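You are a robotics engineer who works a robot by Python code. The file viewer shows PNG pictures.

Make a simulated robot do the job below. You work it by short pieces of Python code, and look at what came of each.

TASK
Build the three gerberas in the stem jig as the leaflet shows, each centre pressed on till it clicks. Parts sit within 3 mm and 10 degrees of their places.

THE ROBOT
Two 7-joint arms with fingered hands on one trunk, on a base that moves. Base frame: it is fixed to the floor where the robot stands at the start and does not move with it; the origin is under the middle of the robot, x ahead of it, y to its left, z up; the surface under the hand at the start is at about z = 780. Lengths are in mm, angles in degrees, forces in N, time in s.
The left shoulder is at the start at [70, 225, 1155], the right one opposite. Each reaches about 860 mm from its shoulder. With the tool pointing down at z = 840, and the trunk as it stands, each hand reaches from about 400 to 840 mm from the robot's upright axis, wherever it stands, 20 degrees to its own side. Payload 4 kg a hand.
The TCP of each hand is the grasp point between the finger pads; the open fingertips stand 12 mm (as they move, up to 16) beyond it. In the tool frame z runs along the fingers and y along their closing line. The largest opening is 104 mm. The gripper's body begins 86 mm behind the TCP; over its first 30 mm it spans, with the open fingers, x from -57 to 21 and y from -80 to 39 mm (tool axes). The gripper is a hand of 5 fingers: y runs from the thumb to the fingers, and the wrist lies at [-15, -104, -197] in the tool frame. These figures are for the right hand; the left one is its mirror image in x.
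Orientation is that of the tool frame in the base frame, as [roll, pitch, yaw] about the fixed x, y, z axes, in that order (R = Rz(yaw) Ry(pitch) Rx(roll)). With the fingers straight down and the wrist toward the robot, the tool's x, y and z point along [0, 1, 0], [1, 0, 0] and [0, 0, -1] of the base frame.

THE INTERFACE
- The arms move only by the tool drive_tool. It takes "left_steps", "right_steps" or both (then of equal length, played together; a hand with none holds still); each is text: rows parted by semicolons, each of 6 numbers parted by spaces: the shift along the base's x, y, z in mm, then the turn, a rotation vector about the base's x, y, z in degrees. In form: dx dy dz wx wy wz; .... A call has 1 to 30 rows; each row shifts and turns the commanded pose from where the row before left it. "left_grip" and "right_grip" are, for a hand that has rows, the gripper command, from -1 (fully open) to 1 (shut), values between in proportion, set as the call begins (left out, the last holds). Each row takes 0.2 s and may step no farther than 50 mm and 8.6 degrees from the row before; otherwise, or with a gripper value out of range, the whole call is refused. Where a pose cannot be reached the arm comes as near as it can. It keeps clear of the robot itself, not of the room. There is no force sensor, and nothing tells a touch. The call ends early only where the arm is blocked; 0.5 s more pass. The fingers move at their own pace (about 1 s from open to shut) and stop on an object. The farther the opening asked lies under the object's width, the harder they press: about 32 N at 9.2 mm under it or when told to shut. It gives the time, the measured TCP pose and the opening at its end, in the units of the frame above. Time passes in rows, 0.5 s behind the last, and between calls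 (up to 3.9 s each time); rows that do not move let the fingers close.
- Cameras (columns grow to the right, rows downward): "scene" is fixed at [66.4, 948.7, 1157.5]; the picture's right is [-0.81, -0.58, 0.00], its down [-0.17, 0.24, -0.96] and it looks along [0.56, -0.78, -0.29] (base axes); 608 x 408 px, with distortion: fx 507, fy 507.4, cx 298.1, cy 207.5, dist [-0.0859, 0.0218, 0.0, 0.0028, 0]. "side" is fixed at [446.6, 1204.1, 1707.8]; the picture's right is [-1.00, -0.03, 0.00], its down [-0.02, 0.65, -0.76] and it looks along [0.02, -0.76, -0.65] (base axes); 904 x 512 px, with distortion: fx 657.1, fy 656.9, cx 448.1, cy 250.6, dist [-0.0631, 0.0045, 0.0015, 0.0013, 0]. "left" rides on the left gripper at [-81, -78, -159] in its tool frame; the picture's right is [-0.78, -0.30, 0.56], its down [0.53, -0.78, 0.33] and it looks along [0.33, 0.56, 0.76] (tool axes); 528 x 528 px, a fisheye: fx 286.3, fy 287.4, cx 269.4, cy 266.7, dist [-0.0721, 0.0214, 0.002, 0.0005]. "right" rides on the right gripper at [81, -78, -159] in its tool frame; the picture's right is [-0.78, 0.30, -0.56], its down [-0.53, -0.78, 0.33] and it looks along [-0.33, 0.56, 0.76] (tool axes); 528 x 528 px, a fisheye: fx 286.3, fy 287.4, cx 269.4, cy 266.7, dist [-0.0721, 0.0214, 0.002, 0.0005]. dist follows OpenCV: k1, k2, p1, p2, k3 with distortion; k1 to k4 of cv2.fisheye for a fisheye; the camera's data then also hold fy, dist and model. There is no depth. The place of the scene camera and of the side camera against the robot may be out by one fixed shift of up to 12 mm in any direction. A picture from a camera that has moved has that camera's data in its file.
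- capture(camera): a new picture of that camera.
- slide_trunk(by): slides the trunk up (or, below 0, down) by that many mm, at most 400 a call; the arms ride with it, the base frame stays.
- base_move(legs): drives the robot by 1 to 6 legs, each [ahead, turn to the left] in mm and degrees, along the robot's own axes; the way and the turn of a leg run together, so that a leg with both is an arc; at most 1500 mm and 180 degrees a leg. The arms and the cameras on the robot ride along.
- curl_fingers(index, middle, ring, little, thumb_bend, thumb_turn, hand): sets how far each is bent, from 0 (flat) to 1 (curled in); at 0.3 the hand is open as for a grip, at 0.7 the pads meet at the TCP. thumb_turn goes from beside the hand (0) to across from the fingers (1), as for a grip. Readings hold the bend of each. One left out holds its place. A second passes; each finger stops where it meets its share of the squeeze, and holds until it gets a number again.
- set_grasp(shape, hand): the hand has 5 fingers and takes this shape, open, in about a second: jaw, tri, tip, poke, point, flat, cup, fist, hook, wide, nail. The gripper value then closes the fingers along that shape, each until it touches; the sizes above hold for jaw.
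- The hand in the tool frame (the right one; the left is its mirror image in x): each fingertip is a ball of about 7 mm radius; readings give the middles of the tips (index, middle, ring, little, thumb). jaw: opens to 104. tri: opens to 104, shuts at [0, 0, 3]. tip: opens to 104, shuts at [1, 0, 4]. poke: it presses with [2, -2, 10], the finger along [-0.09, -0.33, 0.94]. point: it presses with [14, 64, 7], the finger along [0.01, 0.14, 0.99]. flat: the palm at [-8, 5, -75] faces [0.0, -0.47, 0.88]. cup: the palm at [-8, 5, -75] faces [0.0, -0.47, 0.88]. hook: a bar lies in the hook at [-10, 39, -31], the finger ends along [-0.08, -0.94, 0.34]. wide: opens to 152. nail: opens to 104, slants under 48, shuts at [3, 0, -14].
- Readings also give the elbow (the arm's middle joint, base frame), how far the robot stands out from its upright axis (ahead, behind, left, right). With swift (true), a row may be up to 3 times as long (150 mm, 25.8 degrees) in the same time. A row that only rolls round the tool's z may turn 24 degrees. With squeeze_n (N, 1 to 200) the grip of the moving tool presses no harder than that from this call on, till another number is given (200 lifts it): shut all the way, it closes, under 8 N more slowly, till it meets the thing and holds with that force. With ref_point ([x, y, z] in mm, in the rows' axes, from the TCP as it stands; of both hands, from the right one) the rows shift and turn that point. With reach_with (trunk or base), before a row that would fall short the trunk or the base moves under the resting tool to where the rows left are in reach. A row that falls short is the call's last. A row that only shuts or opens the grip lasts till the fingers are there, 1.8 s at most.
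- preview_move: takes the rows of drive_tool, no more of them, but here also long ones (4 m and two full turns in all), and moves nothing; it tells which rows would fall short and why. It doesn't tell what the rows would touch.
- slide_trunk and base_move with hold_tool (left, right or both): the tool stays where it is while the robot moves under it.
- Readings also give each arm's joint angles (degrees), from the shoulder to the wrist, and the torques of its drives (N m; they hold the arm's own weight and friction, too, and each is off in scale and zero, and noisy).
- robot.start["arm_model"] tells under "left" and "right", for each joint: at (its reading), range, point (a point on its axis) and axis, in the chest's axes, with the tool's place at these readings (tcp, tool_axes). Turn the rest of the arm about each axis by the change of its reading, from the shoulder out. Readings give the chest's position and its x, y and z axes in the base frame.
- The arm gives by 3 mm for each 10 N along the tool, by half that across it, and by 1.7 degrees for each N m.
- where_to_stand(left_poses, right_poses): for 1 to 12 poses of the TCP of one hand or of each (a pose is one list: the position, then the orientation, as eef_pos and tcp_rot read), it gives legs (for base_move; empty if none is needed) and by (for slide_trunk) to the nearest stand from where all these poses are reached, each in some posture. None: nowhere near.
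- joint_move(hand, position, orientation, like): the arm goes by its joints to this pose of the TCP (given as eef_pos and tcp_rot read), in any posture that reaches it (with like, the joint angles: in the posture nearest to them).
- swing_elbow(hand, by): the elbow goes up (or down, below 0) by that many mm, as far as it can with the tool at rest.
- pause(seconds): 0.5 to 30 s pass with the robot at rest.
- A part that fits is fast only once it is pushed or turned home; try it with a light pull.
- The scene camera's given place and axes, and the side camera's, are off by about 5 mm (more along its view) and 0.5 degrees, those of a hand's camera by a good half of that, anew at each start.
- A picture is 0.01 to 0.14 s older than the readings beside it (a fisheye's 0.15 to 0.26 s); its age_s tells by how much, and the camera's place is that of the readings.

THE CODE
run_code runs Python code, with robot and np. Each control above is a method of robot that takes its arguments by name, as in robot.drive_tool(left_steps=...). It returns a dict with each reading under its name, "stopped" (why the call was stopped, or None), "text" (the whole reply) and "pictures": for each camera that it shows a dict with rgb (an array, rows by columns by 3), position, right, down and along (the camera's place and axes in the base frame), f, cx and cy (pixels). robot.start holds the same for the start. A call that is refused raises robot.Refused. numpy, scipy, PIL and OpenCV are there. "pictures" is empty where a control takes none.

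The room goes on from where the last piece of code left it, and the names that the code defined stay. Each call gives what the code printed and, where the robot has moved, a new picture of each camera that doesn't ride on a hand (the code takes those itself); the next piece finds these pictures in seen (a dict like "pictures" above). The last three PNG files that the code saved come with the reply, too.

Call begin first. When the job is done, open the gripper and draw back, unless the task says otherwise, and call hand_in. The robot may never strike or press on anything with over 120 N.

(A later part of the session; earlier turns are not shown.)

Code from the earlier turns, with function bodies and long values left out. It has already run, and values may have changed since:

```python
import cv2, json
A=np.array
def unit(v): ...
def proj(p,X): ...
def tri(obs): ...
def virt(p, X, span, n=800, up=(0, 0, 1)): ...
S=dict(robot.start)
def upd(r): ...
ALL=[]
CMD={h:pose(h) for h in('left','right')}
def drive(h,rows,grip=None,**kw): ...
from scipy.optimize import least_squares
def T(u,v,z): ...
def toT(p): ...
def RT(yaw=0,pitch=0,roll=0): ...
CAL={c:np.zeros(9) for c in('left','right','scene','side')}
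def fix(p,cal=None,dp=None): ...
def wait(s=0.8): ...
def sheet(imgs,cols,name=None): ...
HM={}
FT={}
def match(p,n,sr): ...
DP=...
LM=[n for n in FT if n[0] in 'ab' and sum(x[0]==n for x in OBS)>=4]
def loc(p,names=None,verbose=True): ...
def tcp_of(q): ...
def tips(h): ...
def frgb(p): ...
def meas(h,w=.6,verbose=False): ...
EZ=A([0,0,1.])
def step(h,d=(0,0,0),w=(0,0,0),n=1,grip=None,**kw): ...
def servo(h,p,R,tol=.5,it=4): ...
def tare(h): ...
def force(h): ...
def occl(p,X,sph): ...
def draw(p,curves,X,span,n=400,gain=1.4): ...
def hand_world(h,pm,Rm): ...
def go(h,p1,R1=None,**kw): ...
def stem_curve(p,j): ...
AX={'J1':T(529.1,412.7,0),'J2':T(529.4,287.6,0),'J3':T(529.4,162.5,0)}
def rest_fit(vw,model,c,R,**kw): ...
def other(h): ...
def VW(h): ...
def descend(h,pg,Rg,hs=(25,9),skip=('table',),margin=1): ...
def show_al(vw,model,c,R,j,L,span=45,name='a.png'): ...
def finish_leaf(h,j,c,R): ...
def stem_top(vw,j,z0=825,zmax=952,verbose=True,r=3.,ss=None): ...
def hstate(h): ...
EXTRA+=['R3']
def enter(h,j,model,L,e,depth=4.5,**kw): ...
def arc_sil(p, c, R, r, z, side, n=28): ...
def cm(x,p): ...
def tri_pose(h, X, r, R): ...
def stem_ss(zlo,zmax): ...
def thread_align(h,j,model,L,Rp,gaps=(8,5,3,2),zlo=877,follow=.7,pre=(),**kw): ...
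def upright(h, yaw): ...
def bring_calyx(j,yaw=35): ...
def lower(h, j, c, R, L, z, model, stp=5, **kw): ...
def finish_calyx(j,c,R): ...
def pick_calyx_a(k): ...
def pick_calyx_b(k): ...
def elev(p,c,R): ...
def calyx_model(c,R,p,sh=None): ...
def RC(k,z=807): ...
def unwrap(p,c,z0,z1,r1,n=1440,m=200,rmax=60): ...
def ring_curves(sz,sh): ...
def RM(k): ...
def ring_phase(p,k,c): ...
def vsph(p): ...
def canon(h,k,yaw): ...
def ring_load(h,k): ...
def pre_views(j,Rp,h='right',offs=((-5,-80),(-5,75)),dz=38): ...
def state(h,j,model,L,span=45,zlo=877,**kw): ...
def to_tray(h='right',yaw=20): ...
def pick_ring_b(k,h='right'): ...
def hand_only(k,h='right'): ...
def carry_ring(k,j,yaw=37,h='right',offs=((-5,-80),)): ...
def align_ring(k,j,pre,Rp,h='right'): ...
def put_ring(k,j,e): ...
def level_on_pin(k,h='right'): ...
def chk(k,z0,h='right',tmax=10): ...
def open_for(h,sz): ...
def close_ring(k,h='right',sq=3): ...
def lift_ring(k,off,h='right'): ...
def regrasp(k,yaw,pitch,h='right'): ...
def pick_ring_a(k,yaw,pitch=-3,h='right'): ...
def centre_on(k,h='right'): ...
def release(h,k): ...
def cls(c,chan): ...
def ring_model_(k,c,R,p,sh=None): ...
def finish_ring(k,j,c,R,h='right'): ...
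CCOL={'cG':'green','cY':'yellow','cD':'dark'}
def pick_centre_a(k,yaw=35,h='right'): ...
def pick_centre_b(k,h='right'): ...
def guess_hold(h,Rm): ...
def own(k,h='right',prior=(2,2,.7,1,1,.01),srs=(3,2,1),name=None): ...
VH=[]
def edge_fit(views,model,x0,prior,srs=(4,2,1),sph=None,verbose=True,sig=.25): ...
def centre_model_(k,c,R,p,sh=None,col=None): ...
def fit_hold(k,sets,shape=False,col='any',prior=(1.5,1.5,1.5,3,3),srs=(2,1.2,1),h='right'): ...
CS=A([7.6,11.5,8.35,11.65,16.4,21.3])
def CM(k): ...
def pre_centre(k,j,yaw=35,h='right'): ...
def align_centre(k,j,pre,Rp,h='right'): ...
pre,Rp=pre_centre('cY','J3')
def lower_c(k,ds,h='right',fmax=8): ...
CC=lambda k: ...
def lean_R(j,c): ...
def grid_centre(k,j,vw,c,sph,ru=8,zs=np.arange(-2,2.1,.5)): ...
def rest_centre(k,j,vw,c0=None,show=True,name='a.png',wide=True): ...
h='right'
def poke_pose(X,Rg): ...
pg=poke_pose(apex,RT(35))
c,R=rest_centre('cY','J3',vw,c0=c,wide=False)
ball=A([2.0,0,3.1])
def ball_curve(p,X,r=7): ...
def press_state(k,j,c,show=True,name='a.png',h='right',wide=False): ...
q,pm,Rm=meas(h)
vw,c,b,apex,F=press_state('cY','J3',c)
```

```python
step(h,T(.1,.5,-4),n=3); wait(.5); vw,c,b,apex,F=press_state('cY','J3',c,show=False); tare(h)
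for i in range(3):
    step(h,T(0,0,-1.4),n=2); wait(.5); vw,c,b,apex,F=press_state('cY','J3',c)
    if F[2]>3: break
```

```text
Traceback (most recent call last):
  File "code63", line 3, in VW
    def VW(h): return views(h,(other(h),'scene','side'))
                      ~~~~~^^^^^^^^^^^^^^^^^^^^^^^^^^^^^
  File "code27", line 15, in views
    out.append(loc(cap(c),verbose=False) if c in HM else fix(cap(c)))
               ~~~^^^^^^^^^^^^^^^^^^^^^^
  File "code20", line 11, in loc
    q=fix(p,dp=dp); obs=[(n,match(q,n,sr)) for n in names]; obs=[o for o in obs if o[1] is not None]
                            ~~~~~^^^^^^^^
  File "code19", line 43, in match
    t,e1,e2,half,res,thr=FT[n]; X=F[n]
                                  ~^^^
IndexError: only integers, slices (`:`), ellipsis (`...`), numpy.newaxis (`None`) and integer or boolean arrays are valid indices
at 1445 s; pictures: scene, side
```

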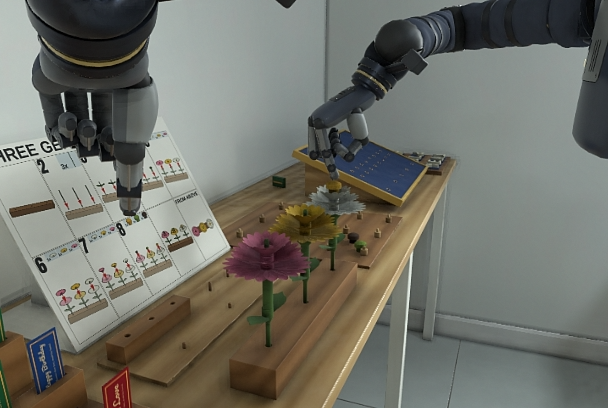

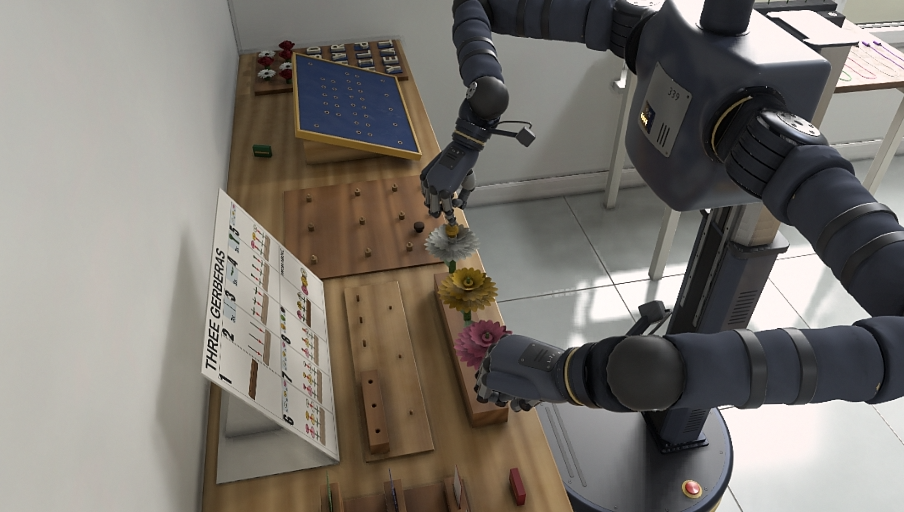

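```python
import linecache, gc
keys=set(FT); print(len(keys),sorted(keys))
for n_,v_ in list(globals().items()):
    if isinstance(v_,dict) and len(keys&set(k_ for k_ in v_ if isinstance(k_,str)))>3: print(n_,len(v_),len(keys&set(v_)),type(next(iter(v_.values()))))
for o_ in gc.get_objects():
    if type(o_) is dict and o_ is not FT and len(o_)<2000 and len(keys&set(k_ for k_ in o_ if isinstance(k_,str)))>10: print('gc',len(o_),len(keys&set(o_)),type(next(iter(o_.values()))))
import re
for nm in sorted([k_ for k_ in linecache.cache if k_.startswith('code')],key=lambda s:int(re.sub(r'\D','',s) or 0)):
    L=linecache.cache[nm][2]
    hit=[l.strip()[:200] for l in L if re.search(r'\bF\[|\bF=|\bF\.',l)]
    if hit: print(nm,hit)
```

```text
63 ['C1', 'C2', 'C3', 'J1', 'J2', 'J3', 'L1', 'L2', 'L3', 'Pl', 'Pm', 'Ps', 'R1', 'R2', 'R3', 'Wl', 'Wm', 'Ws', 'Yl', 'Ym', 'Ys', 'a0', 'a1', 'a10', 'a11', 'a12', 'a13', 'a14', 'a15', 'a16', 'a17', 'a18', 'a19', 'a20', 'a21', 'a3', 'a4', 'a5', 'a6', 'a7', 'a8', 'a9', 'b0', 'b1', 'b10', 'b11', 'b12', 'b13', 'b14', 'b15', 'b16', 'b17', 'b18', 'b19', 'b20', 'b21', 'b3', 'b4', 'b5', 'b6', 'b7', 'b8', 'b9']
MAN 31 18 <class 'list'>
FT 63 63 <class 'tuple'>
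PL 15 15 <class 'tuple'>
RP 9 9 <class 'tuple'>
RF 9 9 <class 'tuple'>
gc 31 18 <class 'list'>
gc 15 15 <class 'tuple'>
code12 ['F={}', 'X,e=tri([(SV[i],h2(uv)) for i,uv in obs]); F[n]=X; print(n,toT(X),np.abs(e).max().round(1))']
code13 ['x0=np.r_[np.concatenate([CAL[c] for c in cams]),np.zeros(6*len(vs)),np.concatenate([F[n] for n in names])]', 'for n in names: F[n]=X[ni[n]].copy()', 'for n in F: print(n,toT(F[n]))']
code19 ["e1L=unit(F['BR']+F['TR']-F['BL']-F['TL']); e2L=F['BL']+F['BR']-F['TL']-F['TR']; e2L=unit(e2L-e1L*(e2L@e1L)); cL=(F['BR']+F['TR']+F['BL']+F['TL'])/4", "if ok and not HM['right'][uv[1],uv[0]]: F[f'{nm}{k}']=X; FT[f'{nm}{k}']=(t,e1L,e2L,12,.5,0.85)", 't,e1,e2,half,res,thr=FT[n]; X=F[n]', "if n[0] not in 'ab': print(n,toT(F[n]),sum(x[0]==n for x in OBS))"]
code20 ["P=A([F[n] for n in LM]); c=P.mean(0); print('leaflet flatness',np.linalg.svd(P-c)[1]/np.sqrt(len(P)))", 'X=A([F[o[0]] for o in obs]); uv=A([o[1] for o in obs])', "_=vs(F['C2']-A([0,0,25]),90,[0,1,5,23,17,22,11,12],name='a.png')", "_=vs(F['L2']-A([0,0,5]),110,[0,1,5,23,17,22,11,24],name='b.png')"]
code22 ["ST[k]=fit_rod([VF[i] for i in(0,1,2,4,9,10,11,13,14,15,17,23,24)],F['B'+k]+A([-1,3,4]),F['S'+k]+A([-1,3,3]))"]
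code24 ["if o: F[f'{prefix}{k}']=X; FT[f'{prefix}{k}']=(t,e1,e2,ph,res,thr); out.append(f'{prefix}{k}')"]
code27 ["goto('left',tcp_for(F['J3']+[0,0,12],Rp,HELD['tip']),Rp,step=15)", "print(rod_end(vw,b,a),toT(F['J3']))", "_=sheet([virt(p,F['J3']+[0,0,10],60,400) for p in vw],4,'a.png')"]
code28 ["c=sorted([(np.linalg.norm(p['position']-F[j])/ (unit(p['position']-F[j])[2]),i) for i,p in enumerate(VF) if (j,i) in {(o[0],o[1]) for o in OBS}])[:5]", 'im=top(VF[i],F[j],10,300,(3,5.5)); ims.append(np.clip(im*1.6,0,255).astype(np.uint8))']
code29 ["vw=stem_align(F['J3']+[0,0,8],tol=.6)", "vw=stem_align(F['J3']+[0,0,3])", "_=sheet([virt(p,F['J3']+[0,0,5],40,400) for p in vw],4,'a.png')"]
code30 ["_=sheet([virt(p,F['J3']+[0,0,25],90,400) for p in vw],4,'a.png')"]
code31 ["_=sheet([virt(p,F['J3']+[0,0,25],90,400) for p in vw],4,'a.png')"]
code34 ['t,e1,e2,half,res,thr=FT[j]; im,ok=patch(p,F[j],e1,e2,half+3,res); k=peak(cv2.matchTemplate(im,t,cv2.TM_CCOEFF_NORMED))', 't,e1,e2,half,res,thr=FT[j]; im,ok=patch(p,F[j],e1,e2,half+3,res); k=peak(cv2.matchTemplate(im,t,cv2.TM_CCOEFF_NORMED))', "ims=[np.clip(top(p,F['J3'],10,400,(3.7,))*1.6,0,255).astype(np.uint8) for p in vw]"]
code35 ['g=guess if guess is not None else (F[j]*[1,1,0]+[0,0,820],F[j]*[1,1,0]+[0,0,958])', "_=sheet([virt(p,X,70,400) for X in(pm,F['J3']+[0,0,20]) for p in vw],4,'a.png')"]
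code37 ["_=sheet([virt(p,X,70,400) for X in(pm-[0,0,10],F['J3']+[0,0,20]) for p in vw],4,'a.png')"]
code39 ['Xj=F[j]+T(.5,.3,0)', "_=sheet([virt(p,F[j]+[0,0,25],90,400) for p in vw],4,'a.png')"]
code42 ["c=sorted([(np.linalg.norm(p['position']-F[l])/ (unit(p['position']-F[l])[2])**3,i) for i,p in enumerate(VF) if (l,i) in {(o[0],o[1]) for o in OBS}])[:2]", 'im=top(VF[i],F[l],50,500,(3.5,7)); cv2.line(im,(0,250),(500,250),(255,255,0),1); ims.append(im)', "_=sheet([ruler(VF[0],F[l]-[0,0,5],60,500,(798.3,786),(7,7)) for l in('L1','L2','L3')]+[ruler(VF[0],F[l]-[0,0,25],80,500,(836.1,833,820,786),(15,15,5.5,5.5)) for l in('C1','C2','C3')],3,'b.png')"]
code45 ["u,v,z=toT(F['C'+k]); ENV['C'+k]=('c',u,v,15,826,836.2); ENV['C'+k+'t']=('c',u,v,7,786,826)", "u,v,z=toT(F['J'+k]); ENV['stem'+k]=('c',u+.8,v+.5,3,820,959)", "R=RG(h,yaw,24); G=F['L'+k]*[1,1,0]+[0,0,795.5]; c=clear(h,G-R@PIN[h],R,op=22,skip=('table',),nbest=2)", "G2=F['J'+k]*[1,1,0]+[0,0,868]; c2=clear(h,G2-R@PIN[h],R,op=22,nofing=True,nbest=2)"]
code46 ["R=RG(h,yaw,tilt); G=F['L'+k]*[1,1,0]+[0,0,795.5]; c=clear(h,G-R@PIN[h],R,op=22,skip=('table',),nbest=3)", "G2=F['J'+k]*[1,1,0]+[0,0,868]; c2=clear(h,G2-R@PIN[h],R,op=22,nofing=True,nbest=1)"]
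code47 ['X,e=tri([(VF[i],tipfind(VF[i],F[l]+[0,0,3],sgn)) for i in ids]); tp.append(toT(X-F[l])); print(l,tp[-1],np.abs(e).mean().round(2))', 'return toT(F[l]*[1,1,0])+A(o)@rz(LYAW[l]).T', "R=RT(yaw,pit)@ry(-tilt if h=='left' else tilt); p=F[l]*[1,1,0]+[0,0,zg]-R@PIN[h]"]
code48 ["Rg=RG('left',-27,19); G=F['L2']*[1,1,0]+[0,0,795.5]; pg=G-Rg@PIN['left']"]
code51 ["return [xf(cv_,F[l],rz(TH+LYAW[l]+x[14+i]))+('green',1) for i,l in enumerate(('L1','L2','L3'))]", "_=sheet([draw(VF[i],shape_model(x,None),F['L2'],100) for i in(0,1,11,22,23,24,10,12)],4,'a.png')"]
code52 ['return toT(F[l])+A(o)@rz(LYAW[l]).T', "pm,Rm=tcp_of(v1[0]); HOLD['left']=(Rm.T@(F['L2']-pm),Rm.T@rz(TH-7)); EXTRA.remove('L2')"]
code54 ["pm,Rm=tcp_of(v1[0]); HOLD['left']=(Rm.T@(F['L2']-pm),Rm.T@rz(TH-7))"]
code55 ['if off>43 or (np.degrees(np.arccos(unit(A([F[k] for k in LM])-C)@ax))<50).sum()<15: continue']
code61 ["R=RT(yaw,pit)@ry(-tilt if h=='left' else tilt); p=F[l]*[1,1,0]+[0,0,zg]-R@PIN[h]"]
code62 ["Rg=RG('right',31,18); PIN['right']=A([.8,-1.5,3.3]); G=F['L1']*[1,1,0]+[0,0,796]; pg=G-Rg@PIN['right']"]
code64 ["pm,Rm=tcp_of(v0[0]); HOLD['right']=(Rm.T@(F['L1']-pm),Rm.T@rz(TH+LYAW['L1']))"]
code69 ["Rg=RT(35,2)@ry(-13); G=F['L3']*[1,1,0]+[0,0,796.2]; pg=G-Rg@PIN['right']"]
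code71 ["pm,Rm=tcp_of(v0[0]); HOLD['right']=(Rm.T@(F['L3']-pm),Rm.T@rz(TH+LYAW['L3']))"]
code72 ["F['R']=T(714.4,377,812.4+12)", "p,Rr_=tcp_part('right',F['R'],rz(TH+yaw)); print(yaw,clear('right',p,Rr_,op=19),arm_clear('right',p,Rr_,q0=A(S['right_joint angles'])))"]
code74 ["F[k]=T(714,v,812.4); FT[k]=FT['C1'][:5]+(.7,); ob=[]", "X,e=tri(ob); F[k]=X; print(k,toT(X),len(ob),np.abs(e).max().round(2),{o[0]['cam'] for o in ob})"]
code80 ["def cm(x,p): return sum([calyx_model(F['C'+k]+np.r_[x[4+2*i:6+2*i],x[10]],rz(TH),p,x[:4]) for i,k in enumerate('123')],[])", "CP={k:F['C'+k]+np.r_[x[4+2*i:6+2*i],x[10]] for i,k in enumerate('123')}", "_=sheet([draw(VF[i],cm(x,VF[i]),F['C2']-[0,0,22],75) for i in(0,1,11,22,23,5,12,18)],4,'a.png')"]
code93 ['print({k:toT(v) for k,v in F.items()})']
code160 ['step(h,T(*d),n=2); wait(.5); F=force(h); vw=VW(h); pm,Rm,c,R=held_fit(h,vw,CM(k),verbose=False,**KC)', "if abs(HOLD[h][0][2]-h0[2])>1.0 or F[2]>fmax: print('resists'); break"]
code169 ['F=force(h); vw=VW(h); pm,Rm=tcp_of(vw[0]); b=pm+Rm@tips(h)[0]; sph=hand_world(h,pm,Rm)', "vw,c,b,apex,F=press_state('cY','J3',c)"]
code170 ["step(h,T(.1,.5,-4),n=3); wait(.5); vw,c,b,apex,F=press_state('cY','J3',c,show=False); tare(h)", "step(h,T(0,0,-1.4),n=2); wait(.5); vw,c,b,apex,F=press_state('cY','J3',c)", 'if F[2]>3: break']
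at 1445 s; pictures: none, as the robot has not moved
```

```python
import pickle
CAL_,F,FT_,DP_=pickle.load(open('cal.pkl','rb'))
print({k_:np.abs(CAL_[k_]-CAL[k_]).max() for k_ in CAL}, EXTRA, [n_ for n_ in LM+EXTRA if n_ not in F])
for k_,v_ in(('R1',452),('R2',402),('R3',352)): F[k_]=T(714,v_,812.4)
for p in vw[:2]:
    raw=[r_ for r_ in ALL if r_['rgb'] is p['rgb']]
    print(len(raw),p['n'])
    if raw: q=loc(raw[0]); print(q['position']-p['position'],q['n'])
```

```text
{'left': np.float64(0.0), 'right': np.float64(0.0), 'scene': np.float64(0.0), 'side': np.float64(0.0)} ['R1', 'R2', 'R3'] ['R1', 'R2', 'R3']
1 32
  loc right 32 rms 0.13 dp [-0.36  0.08  0.66  0.01 -0.09  0.12] sd [0.45 0.34 0.24]
[ 0.33 -0.06 -0.25] 32
1 23
  loc left 22 rms 0.16 dp [-0.5  -1.32  0.73 -0.03  0.1   0.04] sd [0.51 0.48 0.4 ]
[ 0.49 -0.1   0.09] 22
at 1445 s; pictures: none, as the robot has not moved
```

```python
old=[p for s_ in VH for p in s_ if p['cam'] in HM]+[p for p in pre if p['cam'] in HM]+vw[:2]
for nm in('v0','v1','v2'):
    try: old+=[p for p in globals()[nm] if isinstance(p,dict) and p['cam'] in HM]
    except Exception as ex: print(nm,ex)
print(len(old))
for k_ in('R1','R2','R3'):
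    ob=[(p,match(p,k_,3)) for p in old]; ob=[o for o in ob if o[1] is not None]
    X_,e_=tri(ob); print(k_,toT(X_),len(ob),np.abs(e_).max().round(2))
raws=[ALL[p['id']] for p in old]
def res_(x):
    for i,k_ in enumerate(('R1','R2','R3')): F[k_]=T(714,452-50*i,812.4)+x[3*i:3*i+3]
    return np.r_[np.concatenate([loc(r_,verbose=False)['position']-p['position'] for r_,p in zip(raws[:13],old[:13])]),x*.02]
s_=least_squares(res_,np.zeros(9),diff_step=None,x_scale=1,jac=lambda x:np.stack([(res_(x+.2*e)-res_(x))/.2 for e in np.eye(9)],1),max_nfev=3)
r_=res_(s_.x); print([toT(F[k_]) for k_ in('R1','R2','R3')],np.abs(r_[:-9]).max(),r_[:-9].std())
pickle.dump((CAL,F,FT,DP),open('cal2.pkl','wb')); F_BACKUP=dict(F)
```

```text
16
R1 [712.62 452.5  811.7 ] 11 0.5
R2 [713.53 402.76 811.41] 10 0.28
R3 [713.53 352.65 811.4 ] 10 0.29
[array([713.15, 451.38, 812.85]), array([713.63, 401.65, 813.04]), array([713.62, 353.22, 810.76])] 0.7636504612290764 0.18488241437435055
at 1445 s; pictures: none, as the robot has not moved
```

```python
def tcp_res():
    return A([toT(tcp_of(loc(r_,verbose=False))[0]-tcp_of(p)[0]) for r_,p in zip(raws[:13],old[:13])])
e1_=tcp_res()
for k_,X_ in zip(('R1','R2','R3'),((712.62,452.5,811.7),(713.53,402.76,811.41),(713.53,352.65,811.4))): F[k_]=T(*X_)
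e2_=tcp_res(); print(np.c_[e1_,e2_],[p['cam'] for p in old[:13]],e1_.std(),e2_.std())
F_BACKUP=dict(F); pickle.dump((CAL,F,FT,DP),open('cal2.pkl','wb'))
```

```text
[[ 0.69 -0.1  -0.11 -0.08  0.    0.02]
 [ 0.03  0.03 -0.11 -0.    0.   -0.01]
 [ 0.    0.    0.    0.    0.    0.  ]
 [ 0.02 -0.02 -0.05  0.01 -0.   -0.01]
 [ 0.24 -0.28 -0.32 -0.03 -0.    0.03]
 [-0.02 -0.   -0.01  0.07 -0.01 -0.03]
 [ 0.04  0.14 -0.07  0.03 -0.05 -0.  ]
 [-0.12  0.17  0.    0.02 -0.03  0.01]
 [ 0.15  0.02 -0.15  0.02 -0.06  0.02]
 [ 0.01  0.07 -0.1  -0.01  0.01 -0.01]
 [ 0.35 -0.   -0.33  0.35 -0.   -0.33]
 [-0.03  0.07 -0.06  0.02  0.01 -0.03]
 [ 0.    0.    0.    0.    0.    0.  ]] ['right', 'left', 'right', 'left', 'right', 'left', 'right', 'right', 'right', 'left', 'right', 'left', 'right'] 0.16984288568758213 0.08113167846030414
at 1445 s; pictures: none, as the robot has not moved
```

```python
vw,c,b,apex,Fo=press_state('cY','J3',c,show=False); tare(h)
for i in range(3):
    step(h,T(0,0,-1.4),n=2); wait(.5); vw,c,b,apex,Fo=press_state('cY','J3',c)
    if Fo[2]>3: break
```

```text
F [-0.42 -0.45  0.14] centre [531.49 160.13 949.55] off axis [ 2.09 -2.37] ball-apex [-0.33 -0.64  7.91] cmd-meas [-0.28  0.55 -0.24] tip [ 2.1 -0.4  3.3]
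  F [ 0.04 -0.2  -0.  ] centre [531.39 160.35 949.75] off axis [ 1.99 -2.15] ball-apex [-0.21 -0.53  6.7 ] cmd-meas [-0.29  0.18 -0.62] tip [ 2.1 -0.4  3.3]
  F [0.03 0.12 1.97] centre [532.63 160.76 950.09] off axis [ 3.23 -1.74] ball-apex [-0.69  1.07  5.5 ] cmd-meas [-0.39 -0.45 -1.47] tip [2.8 1.1 3.6]
  F [0.43 0.77 4.04] centre [532.14 160.66 950.33] off axis [ 2.74 -1.84] ball-apex [-0.65  1.16  4.99] cmd-meas [ 0.14 -0.42 -2.6 ] tip [2.8 1.1 3.6]
at 1451 s; pictures: scene, side, a.png
```

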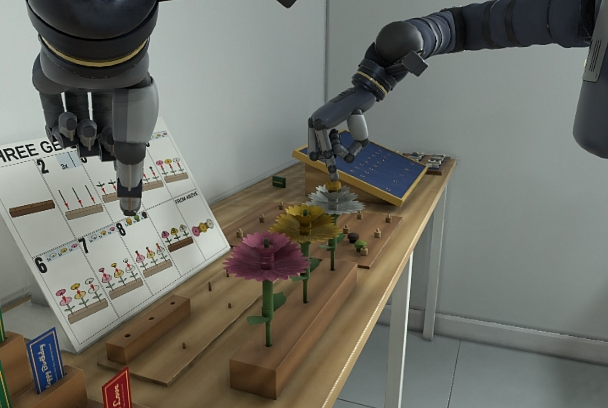

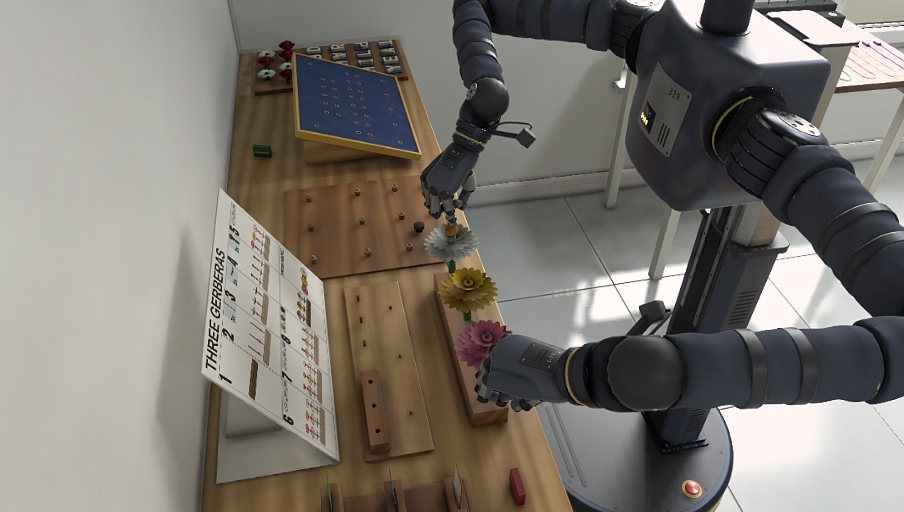

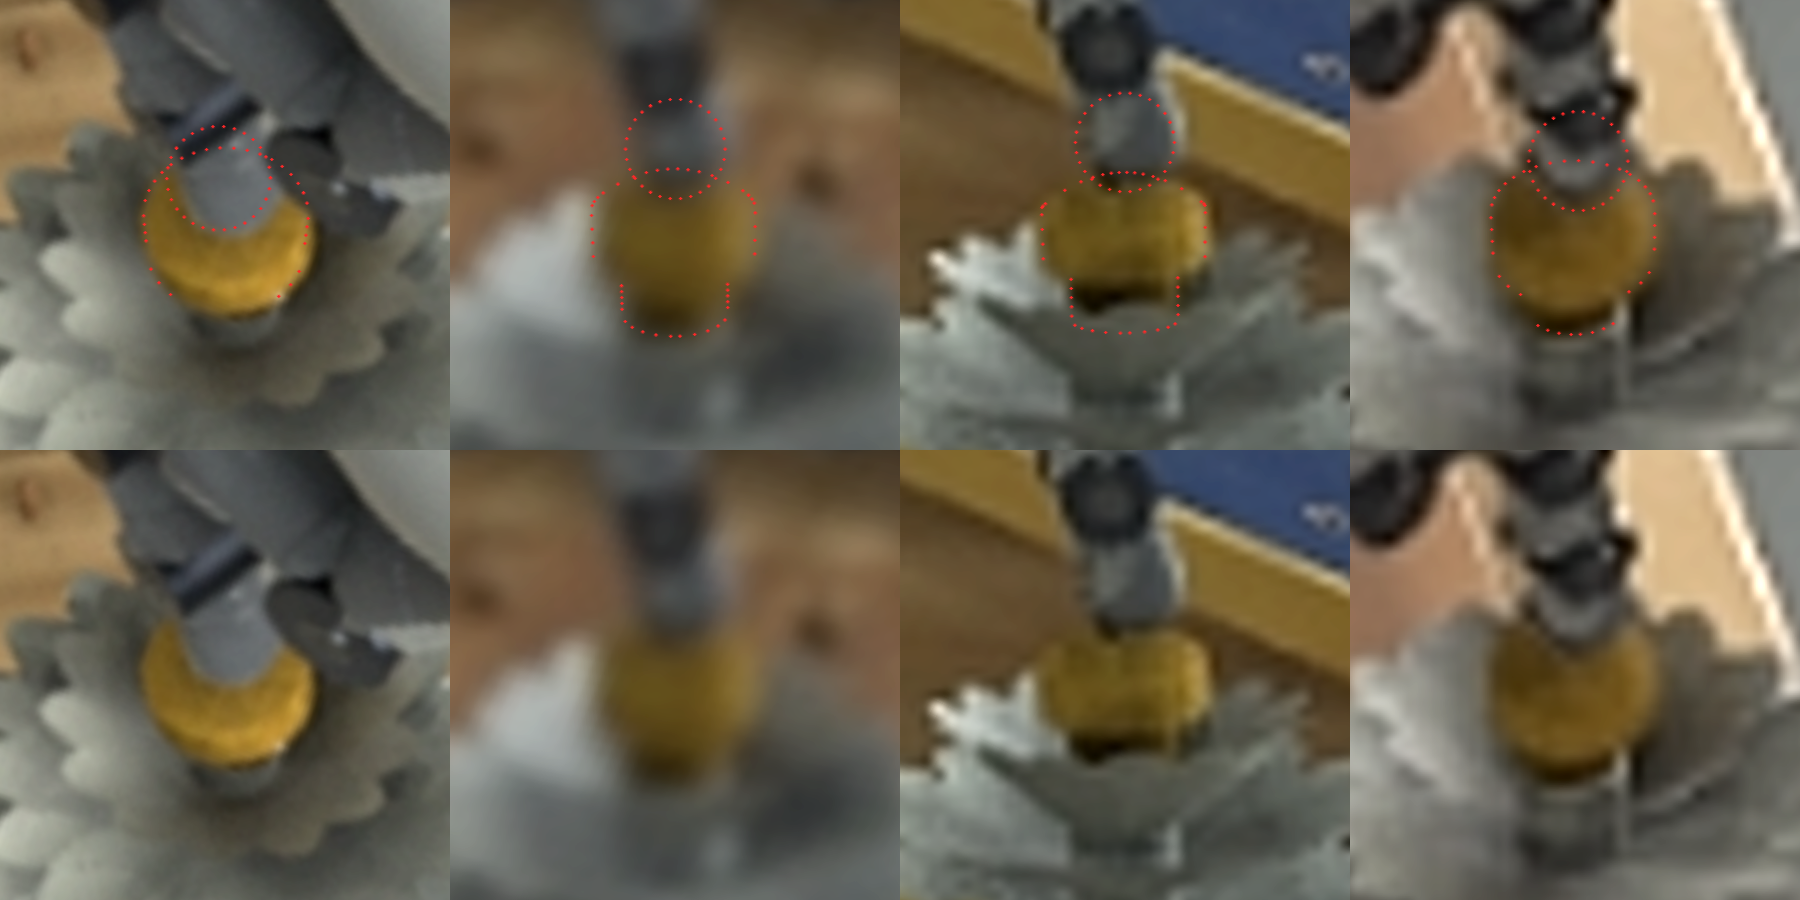

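```python
def strip(cam,ids,X,span=50,n=360,zs=()):
    o=[]
    for i in ids:
        p=fix(ALL[i]); q=virt(p,X,span,n); im=np.clip(q['rgb']*1.4,0,255).astype(np.uint8)
        for y in range(0,n,30): im[y,::6]=(255,0,0)
        o.append(im)
    return o
sc=[p['id'] for p in ALL if p['cam']=='scene'][-6:]; sd_=[p['id'] for p in ALL if p['cam']=='side'][-6:]
X_=T(531.5,160.3,958)
sheet(strip('scene',sc[1:],X_,48)+strip('side',sd_[1:],X_,48),5,'a.png'); print(sc)
```

```text
[1687, 1692, 1697, 1701, 1705, 1709]
at 1451 s; pictures: a.png
```

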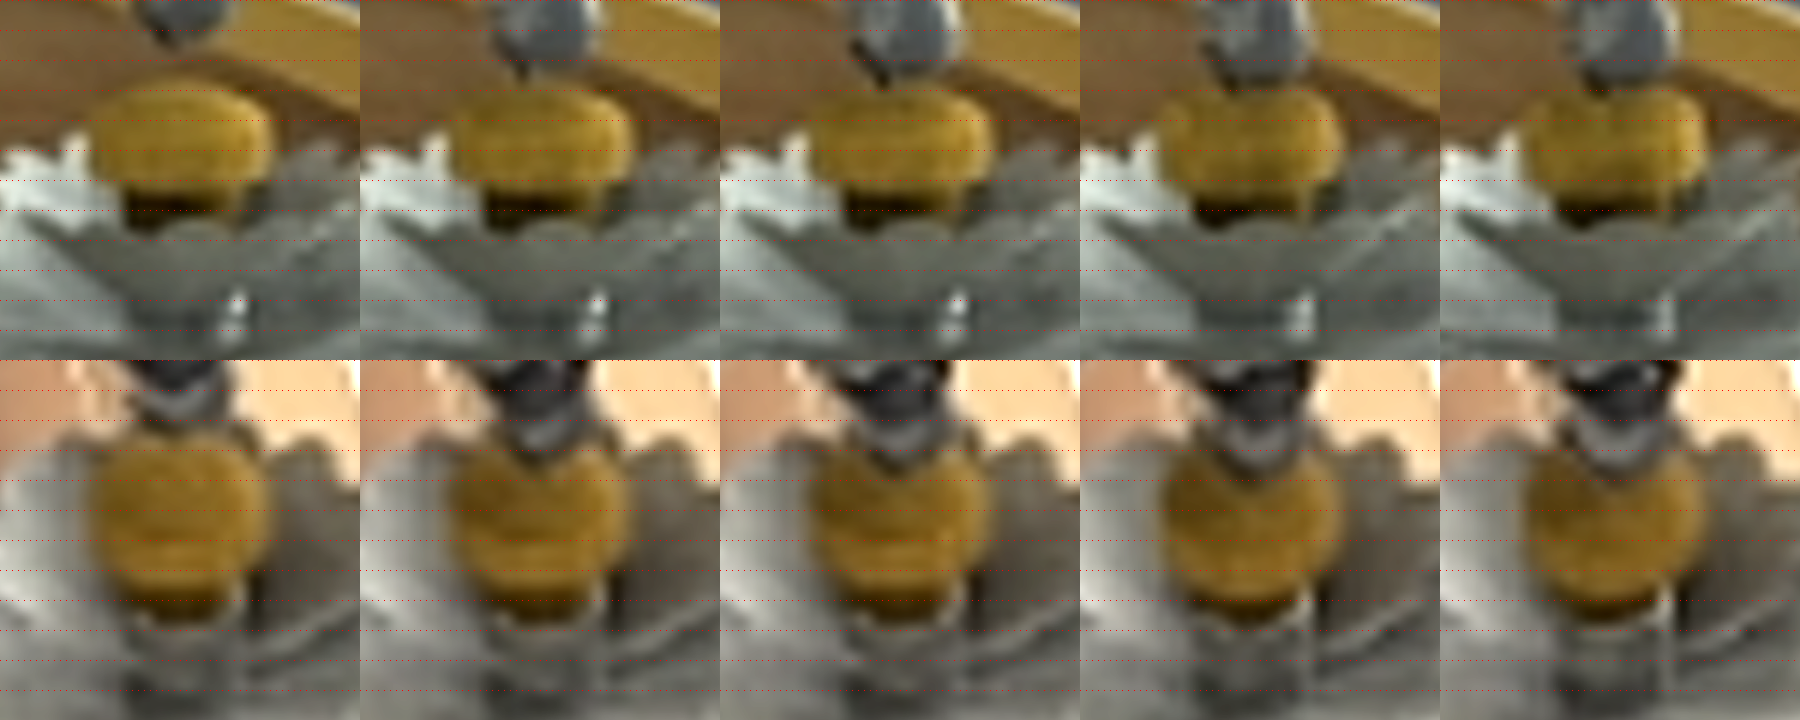

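```python
step(h,T(-2.4,1.7,-.6),n=3); wait(.5); vw,c,b,apex,Fo=press_state('cY','J3',c+T(-2.4,1.7,-1),show=False)
for i in range(3):
    step(h,T(0,0,-1.5),n=2); wait(.5); vw,c,b,apex,Fo=press_state('cY','J3',c,name='b.png'); print('     ball',toT(b))
    if np.linalg.norm((b-apex)[:2])>3.5 or Fo[2]>20: break
sc=[p['id'] for p in ALL if p['cam']=='scene'][-5:]; sd_=[p['id'] for p in ALL if p['cam']=='side'][-5:]
X_=T(530,162,958); _=sheet(strip('scene',sc,X_,48)+strip('side',sd_,X_,48),5,'a.png')
```

```text
F [-0.15  0.11  6.14] centre [530.06 162.2  949.66] off axis [ 0.66 -0.3 ] ball-apex [-0.81  0.36  5.87] cmd-meas [-0.1  -0.39 -3.21] tip [2.4 0.4 3.4]
  F [0.08 0.56 7.43] centre [530.31 162.39 949.82] off axis [ 0.91 -0.11] ball-apex [-0.5   0.58  6.14] cmd-meas [-0.41 -0.51 -4.54] tip [2.5 0.8 2.8]
     ball [529.93 162.96 977.26]
  F [-0.34 -0.34 10.95] centre [530.8  162.86 949.88] off axis [1.4  0.36] ball-apex [-1.37  0.4   5.07] cmd-meas [-0.35 -1.16 -5.94] tip [2.4 0.4 3.7]
     ball [529.61 163.31 976.26]
  F [-0.12 -0.23 12.85] centre [530.39 163.16 950.03] off axis [0.99 0.66] ball-apex [0.39 0.91 6.02] cmd-meas [-0.77 -1.88 -7.42] tip [2.  1.2 2.6]
     ball [530.91 164.16 977.35]
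at 1459 s; pictures: scene, side, b.png, a.png
```

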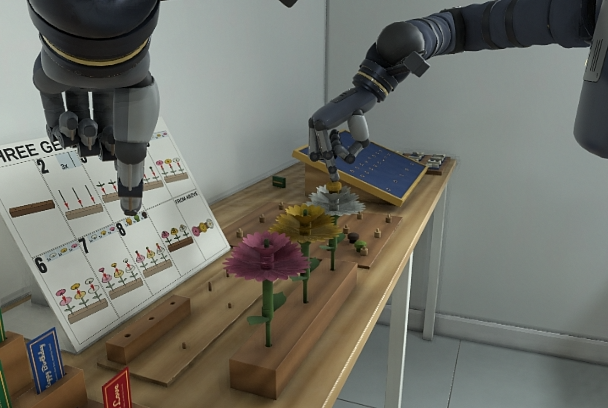

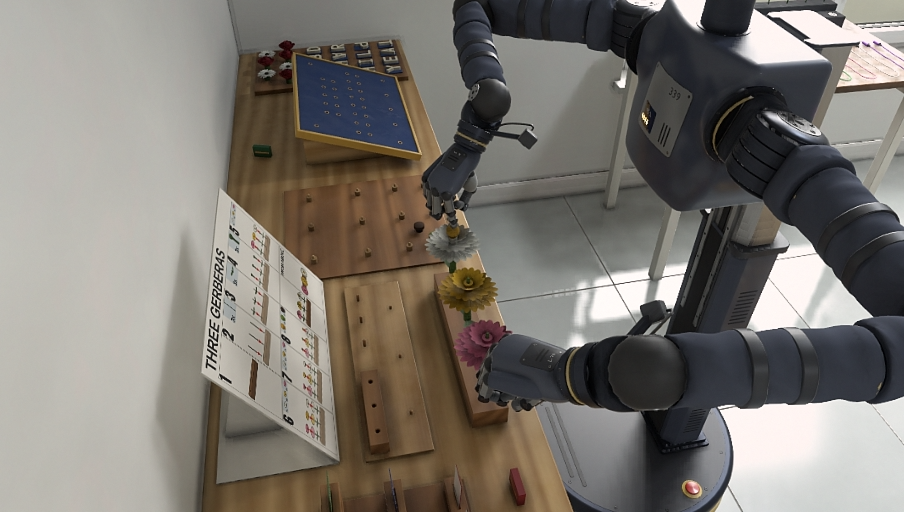

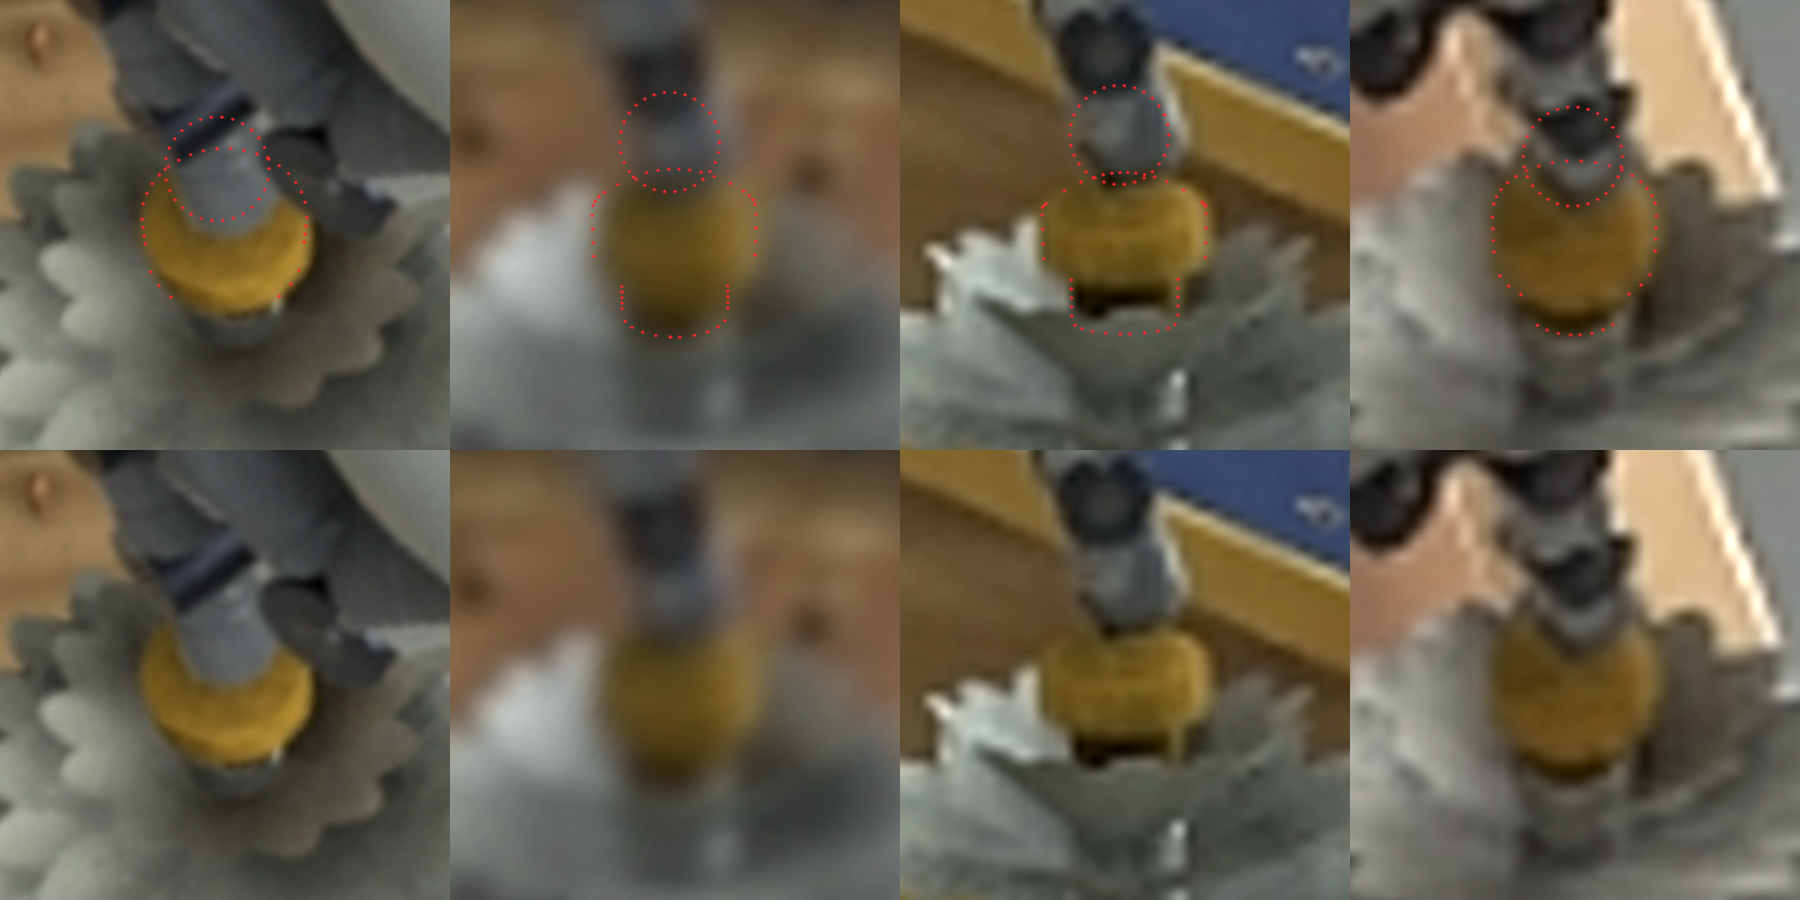

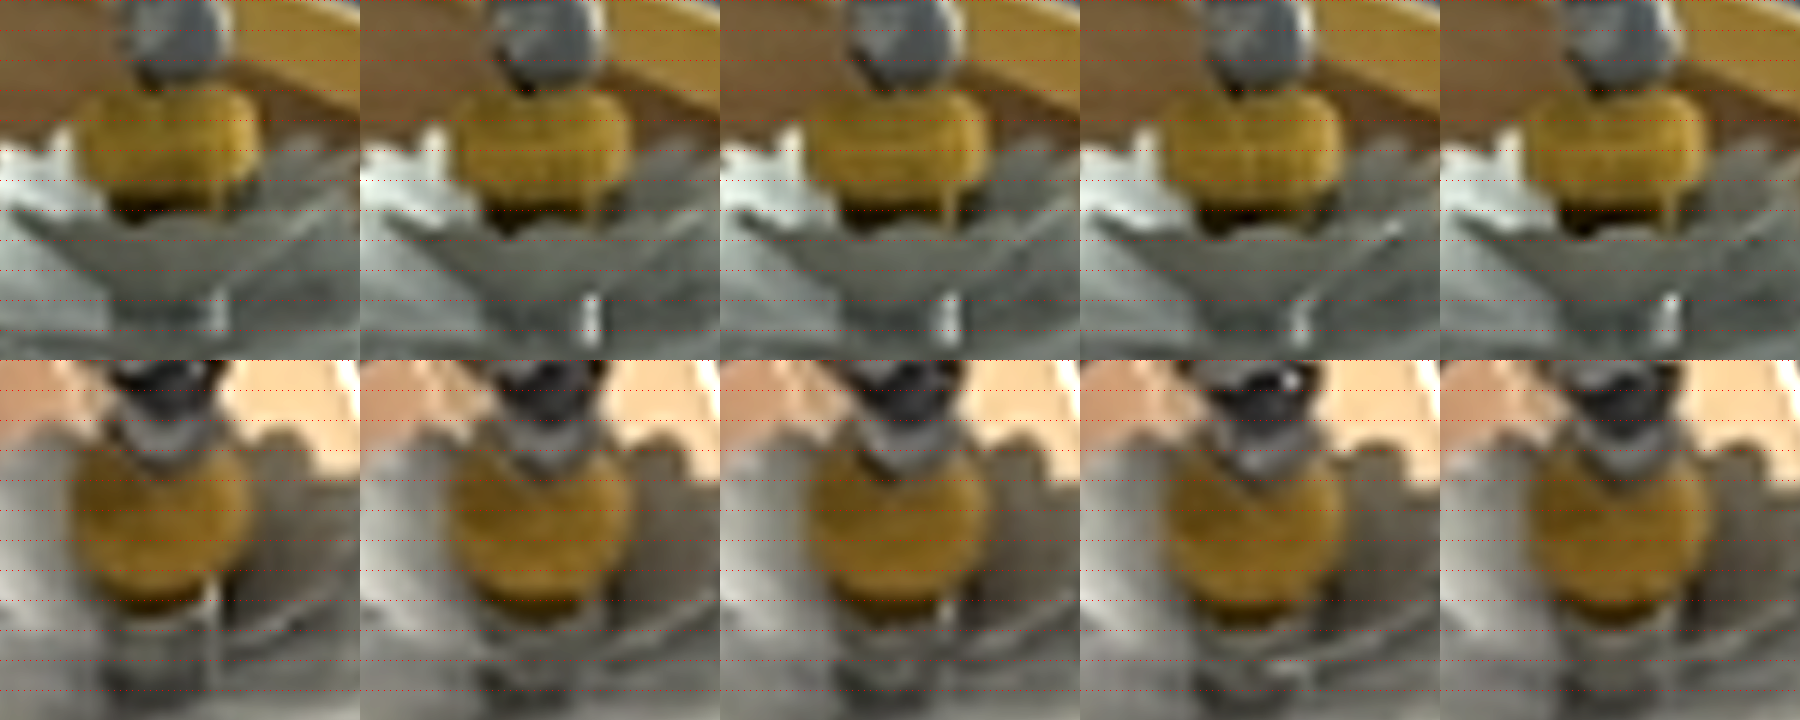

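```python
for i in range(5):
    e_=toT(AX['J3']-c); step(h,T(np.clip(e_[0]*.6,-.7,.7)-.2,np.clip(e_[1]*.6,-.7,.7)-.5,-2),n=2); wait(.5); vw,c,b,apex,Fo=press_state('cY','J3',c,name='b.png'); print('     ball',toT(b),S['stopped'] if 'stopped' in S else '')
    if np.linalg.norm((b-apex)[:2])>3.5 or Fo[2]>28: break
sc=[p['id'] for p in ALL if p['cam']=='scene'][-5:]; sd_=[p['id'] for p in ALL if p['cam']=='side'][-5:]
X_=T(530,162,958); _=sheet(strip('scene',sc,X_,48)+strip('side',sd_,X_,48),5,'a.png')
```

```text
F [ 0.83  1.91 15.13] centre [530.17 163.35 949.35] off axis [0.77 0.85] ball-apex [-7.   -2.85  7.73] cmd-meas [-0.61 -1.74 -7.99] tip [ 3.8 -5.7  0.1]
     ball [523.27 160.61 978.38] None
at 1461 s; pictures: scene, side, b.png, a.png
```

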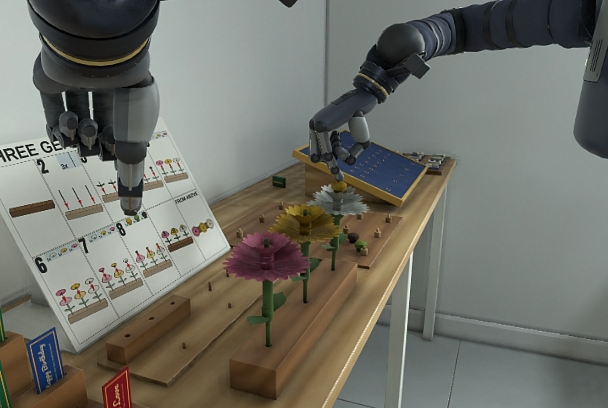

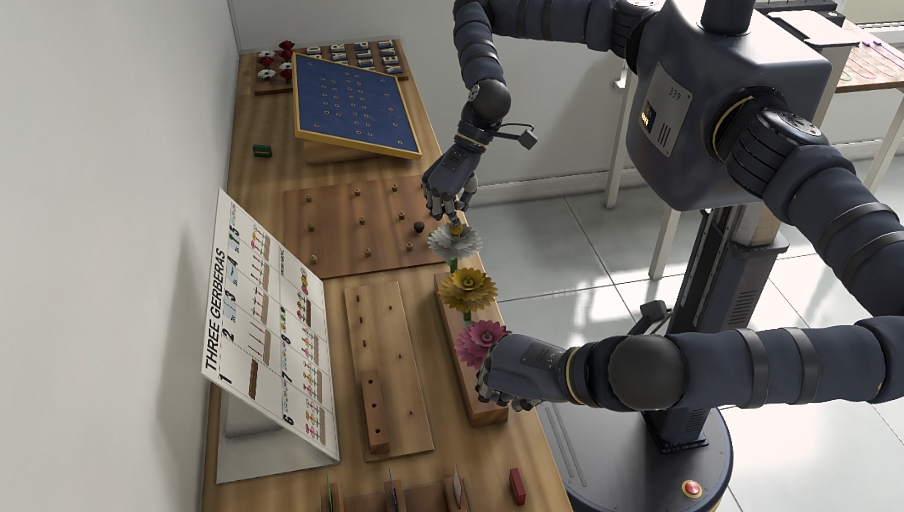

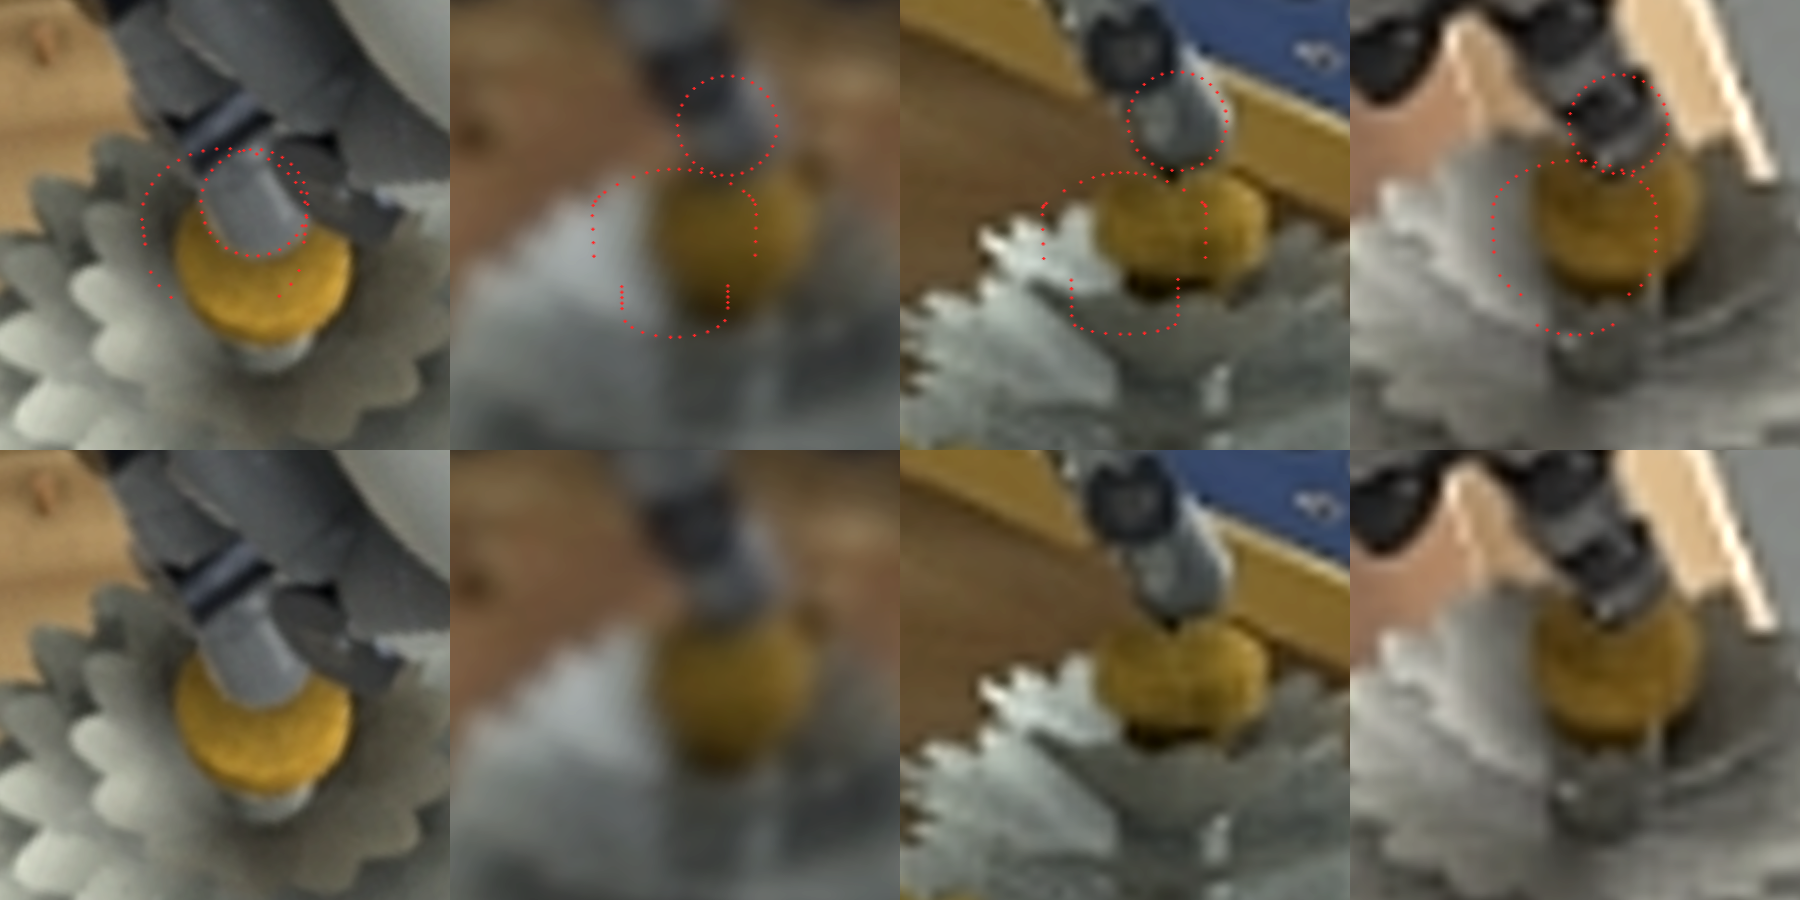

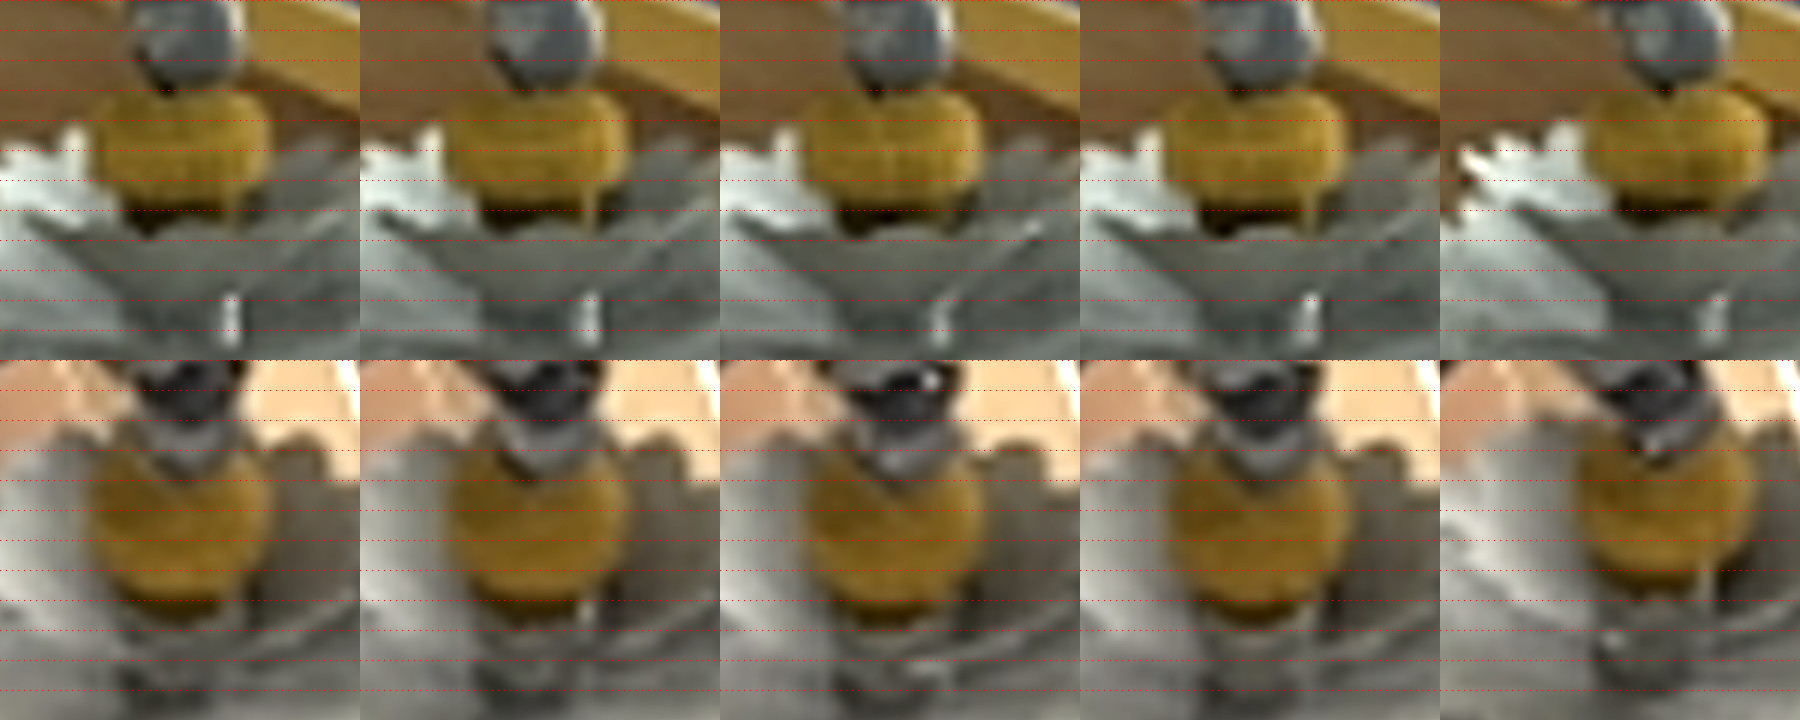

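```python
step(h,T(.3,.6,4),n=5); wait(.6); vw,c,b,apex,Fo=press_state('cY','J3',T(527,161,949),show=False,wide=True); print(toT(b))
step(h,T(0,.3,2),n=3); wait(.6); vw,c,b,apex,Fo=press_state('cY','J3',c,name='b.png',wide=True); print(toT(b))
```

```text
F [0.8  1.7  5.66] centre [523.96 158.54 950.11] off axis [-5.44 -3.96] ball-apex [1.6  1.41 6.2 ] cmd-meas [-0.21 -0.24 -3.47] tip [ 2.6 -4.5  0.4]
[524.84 159.42 977.59]
  F [ 0.51 -0.1   1.14] centre [523.97 158.61 950.01] off axis [-5.43 -3.89] ball-apex [-1.19  0.55  6.96] cmd-meas [-0.46  0.29 -0.72] tip [ 3.9 -7.3 -1. ]
[522.05 158.64 978.25]
at 1466 s; pictures: scene, side, b.png
```

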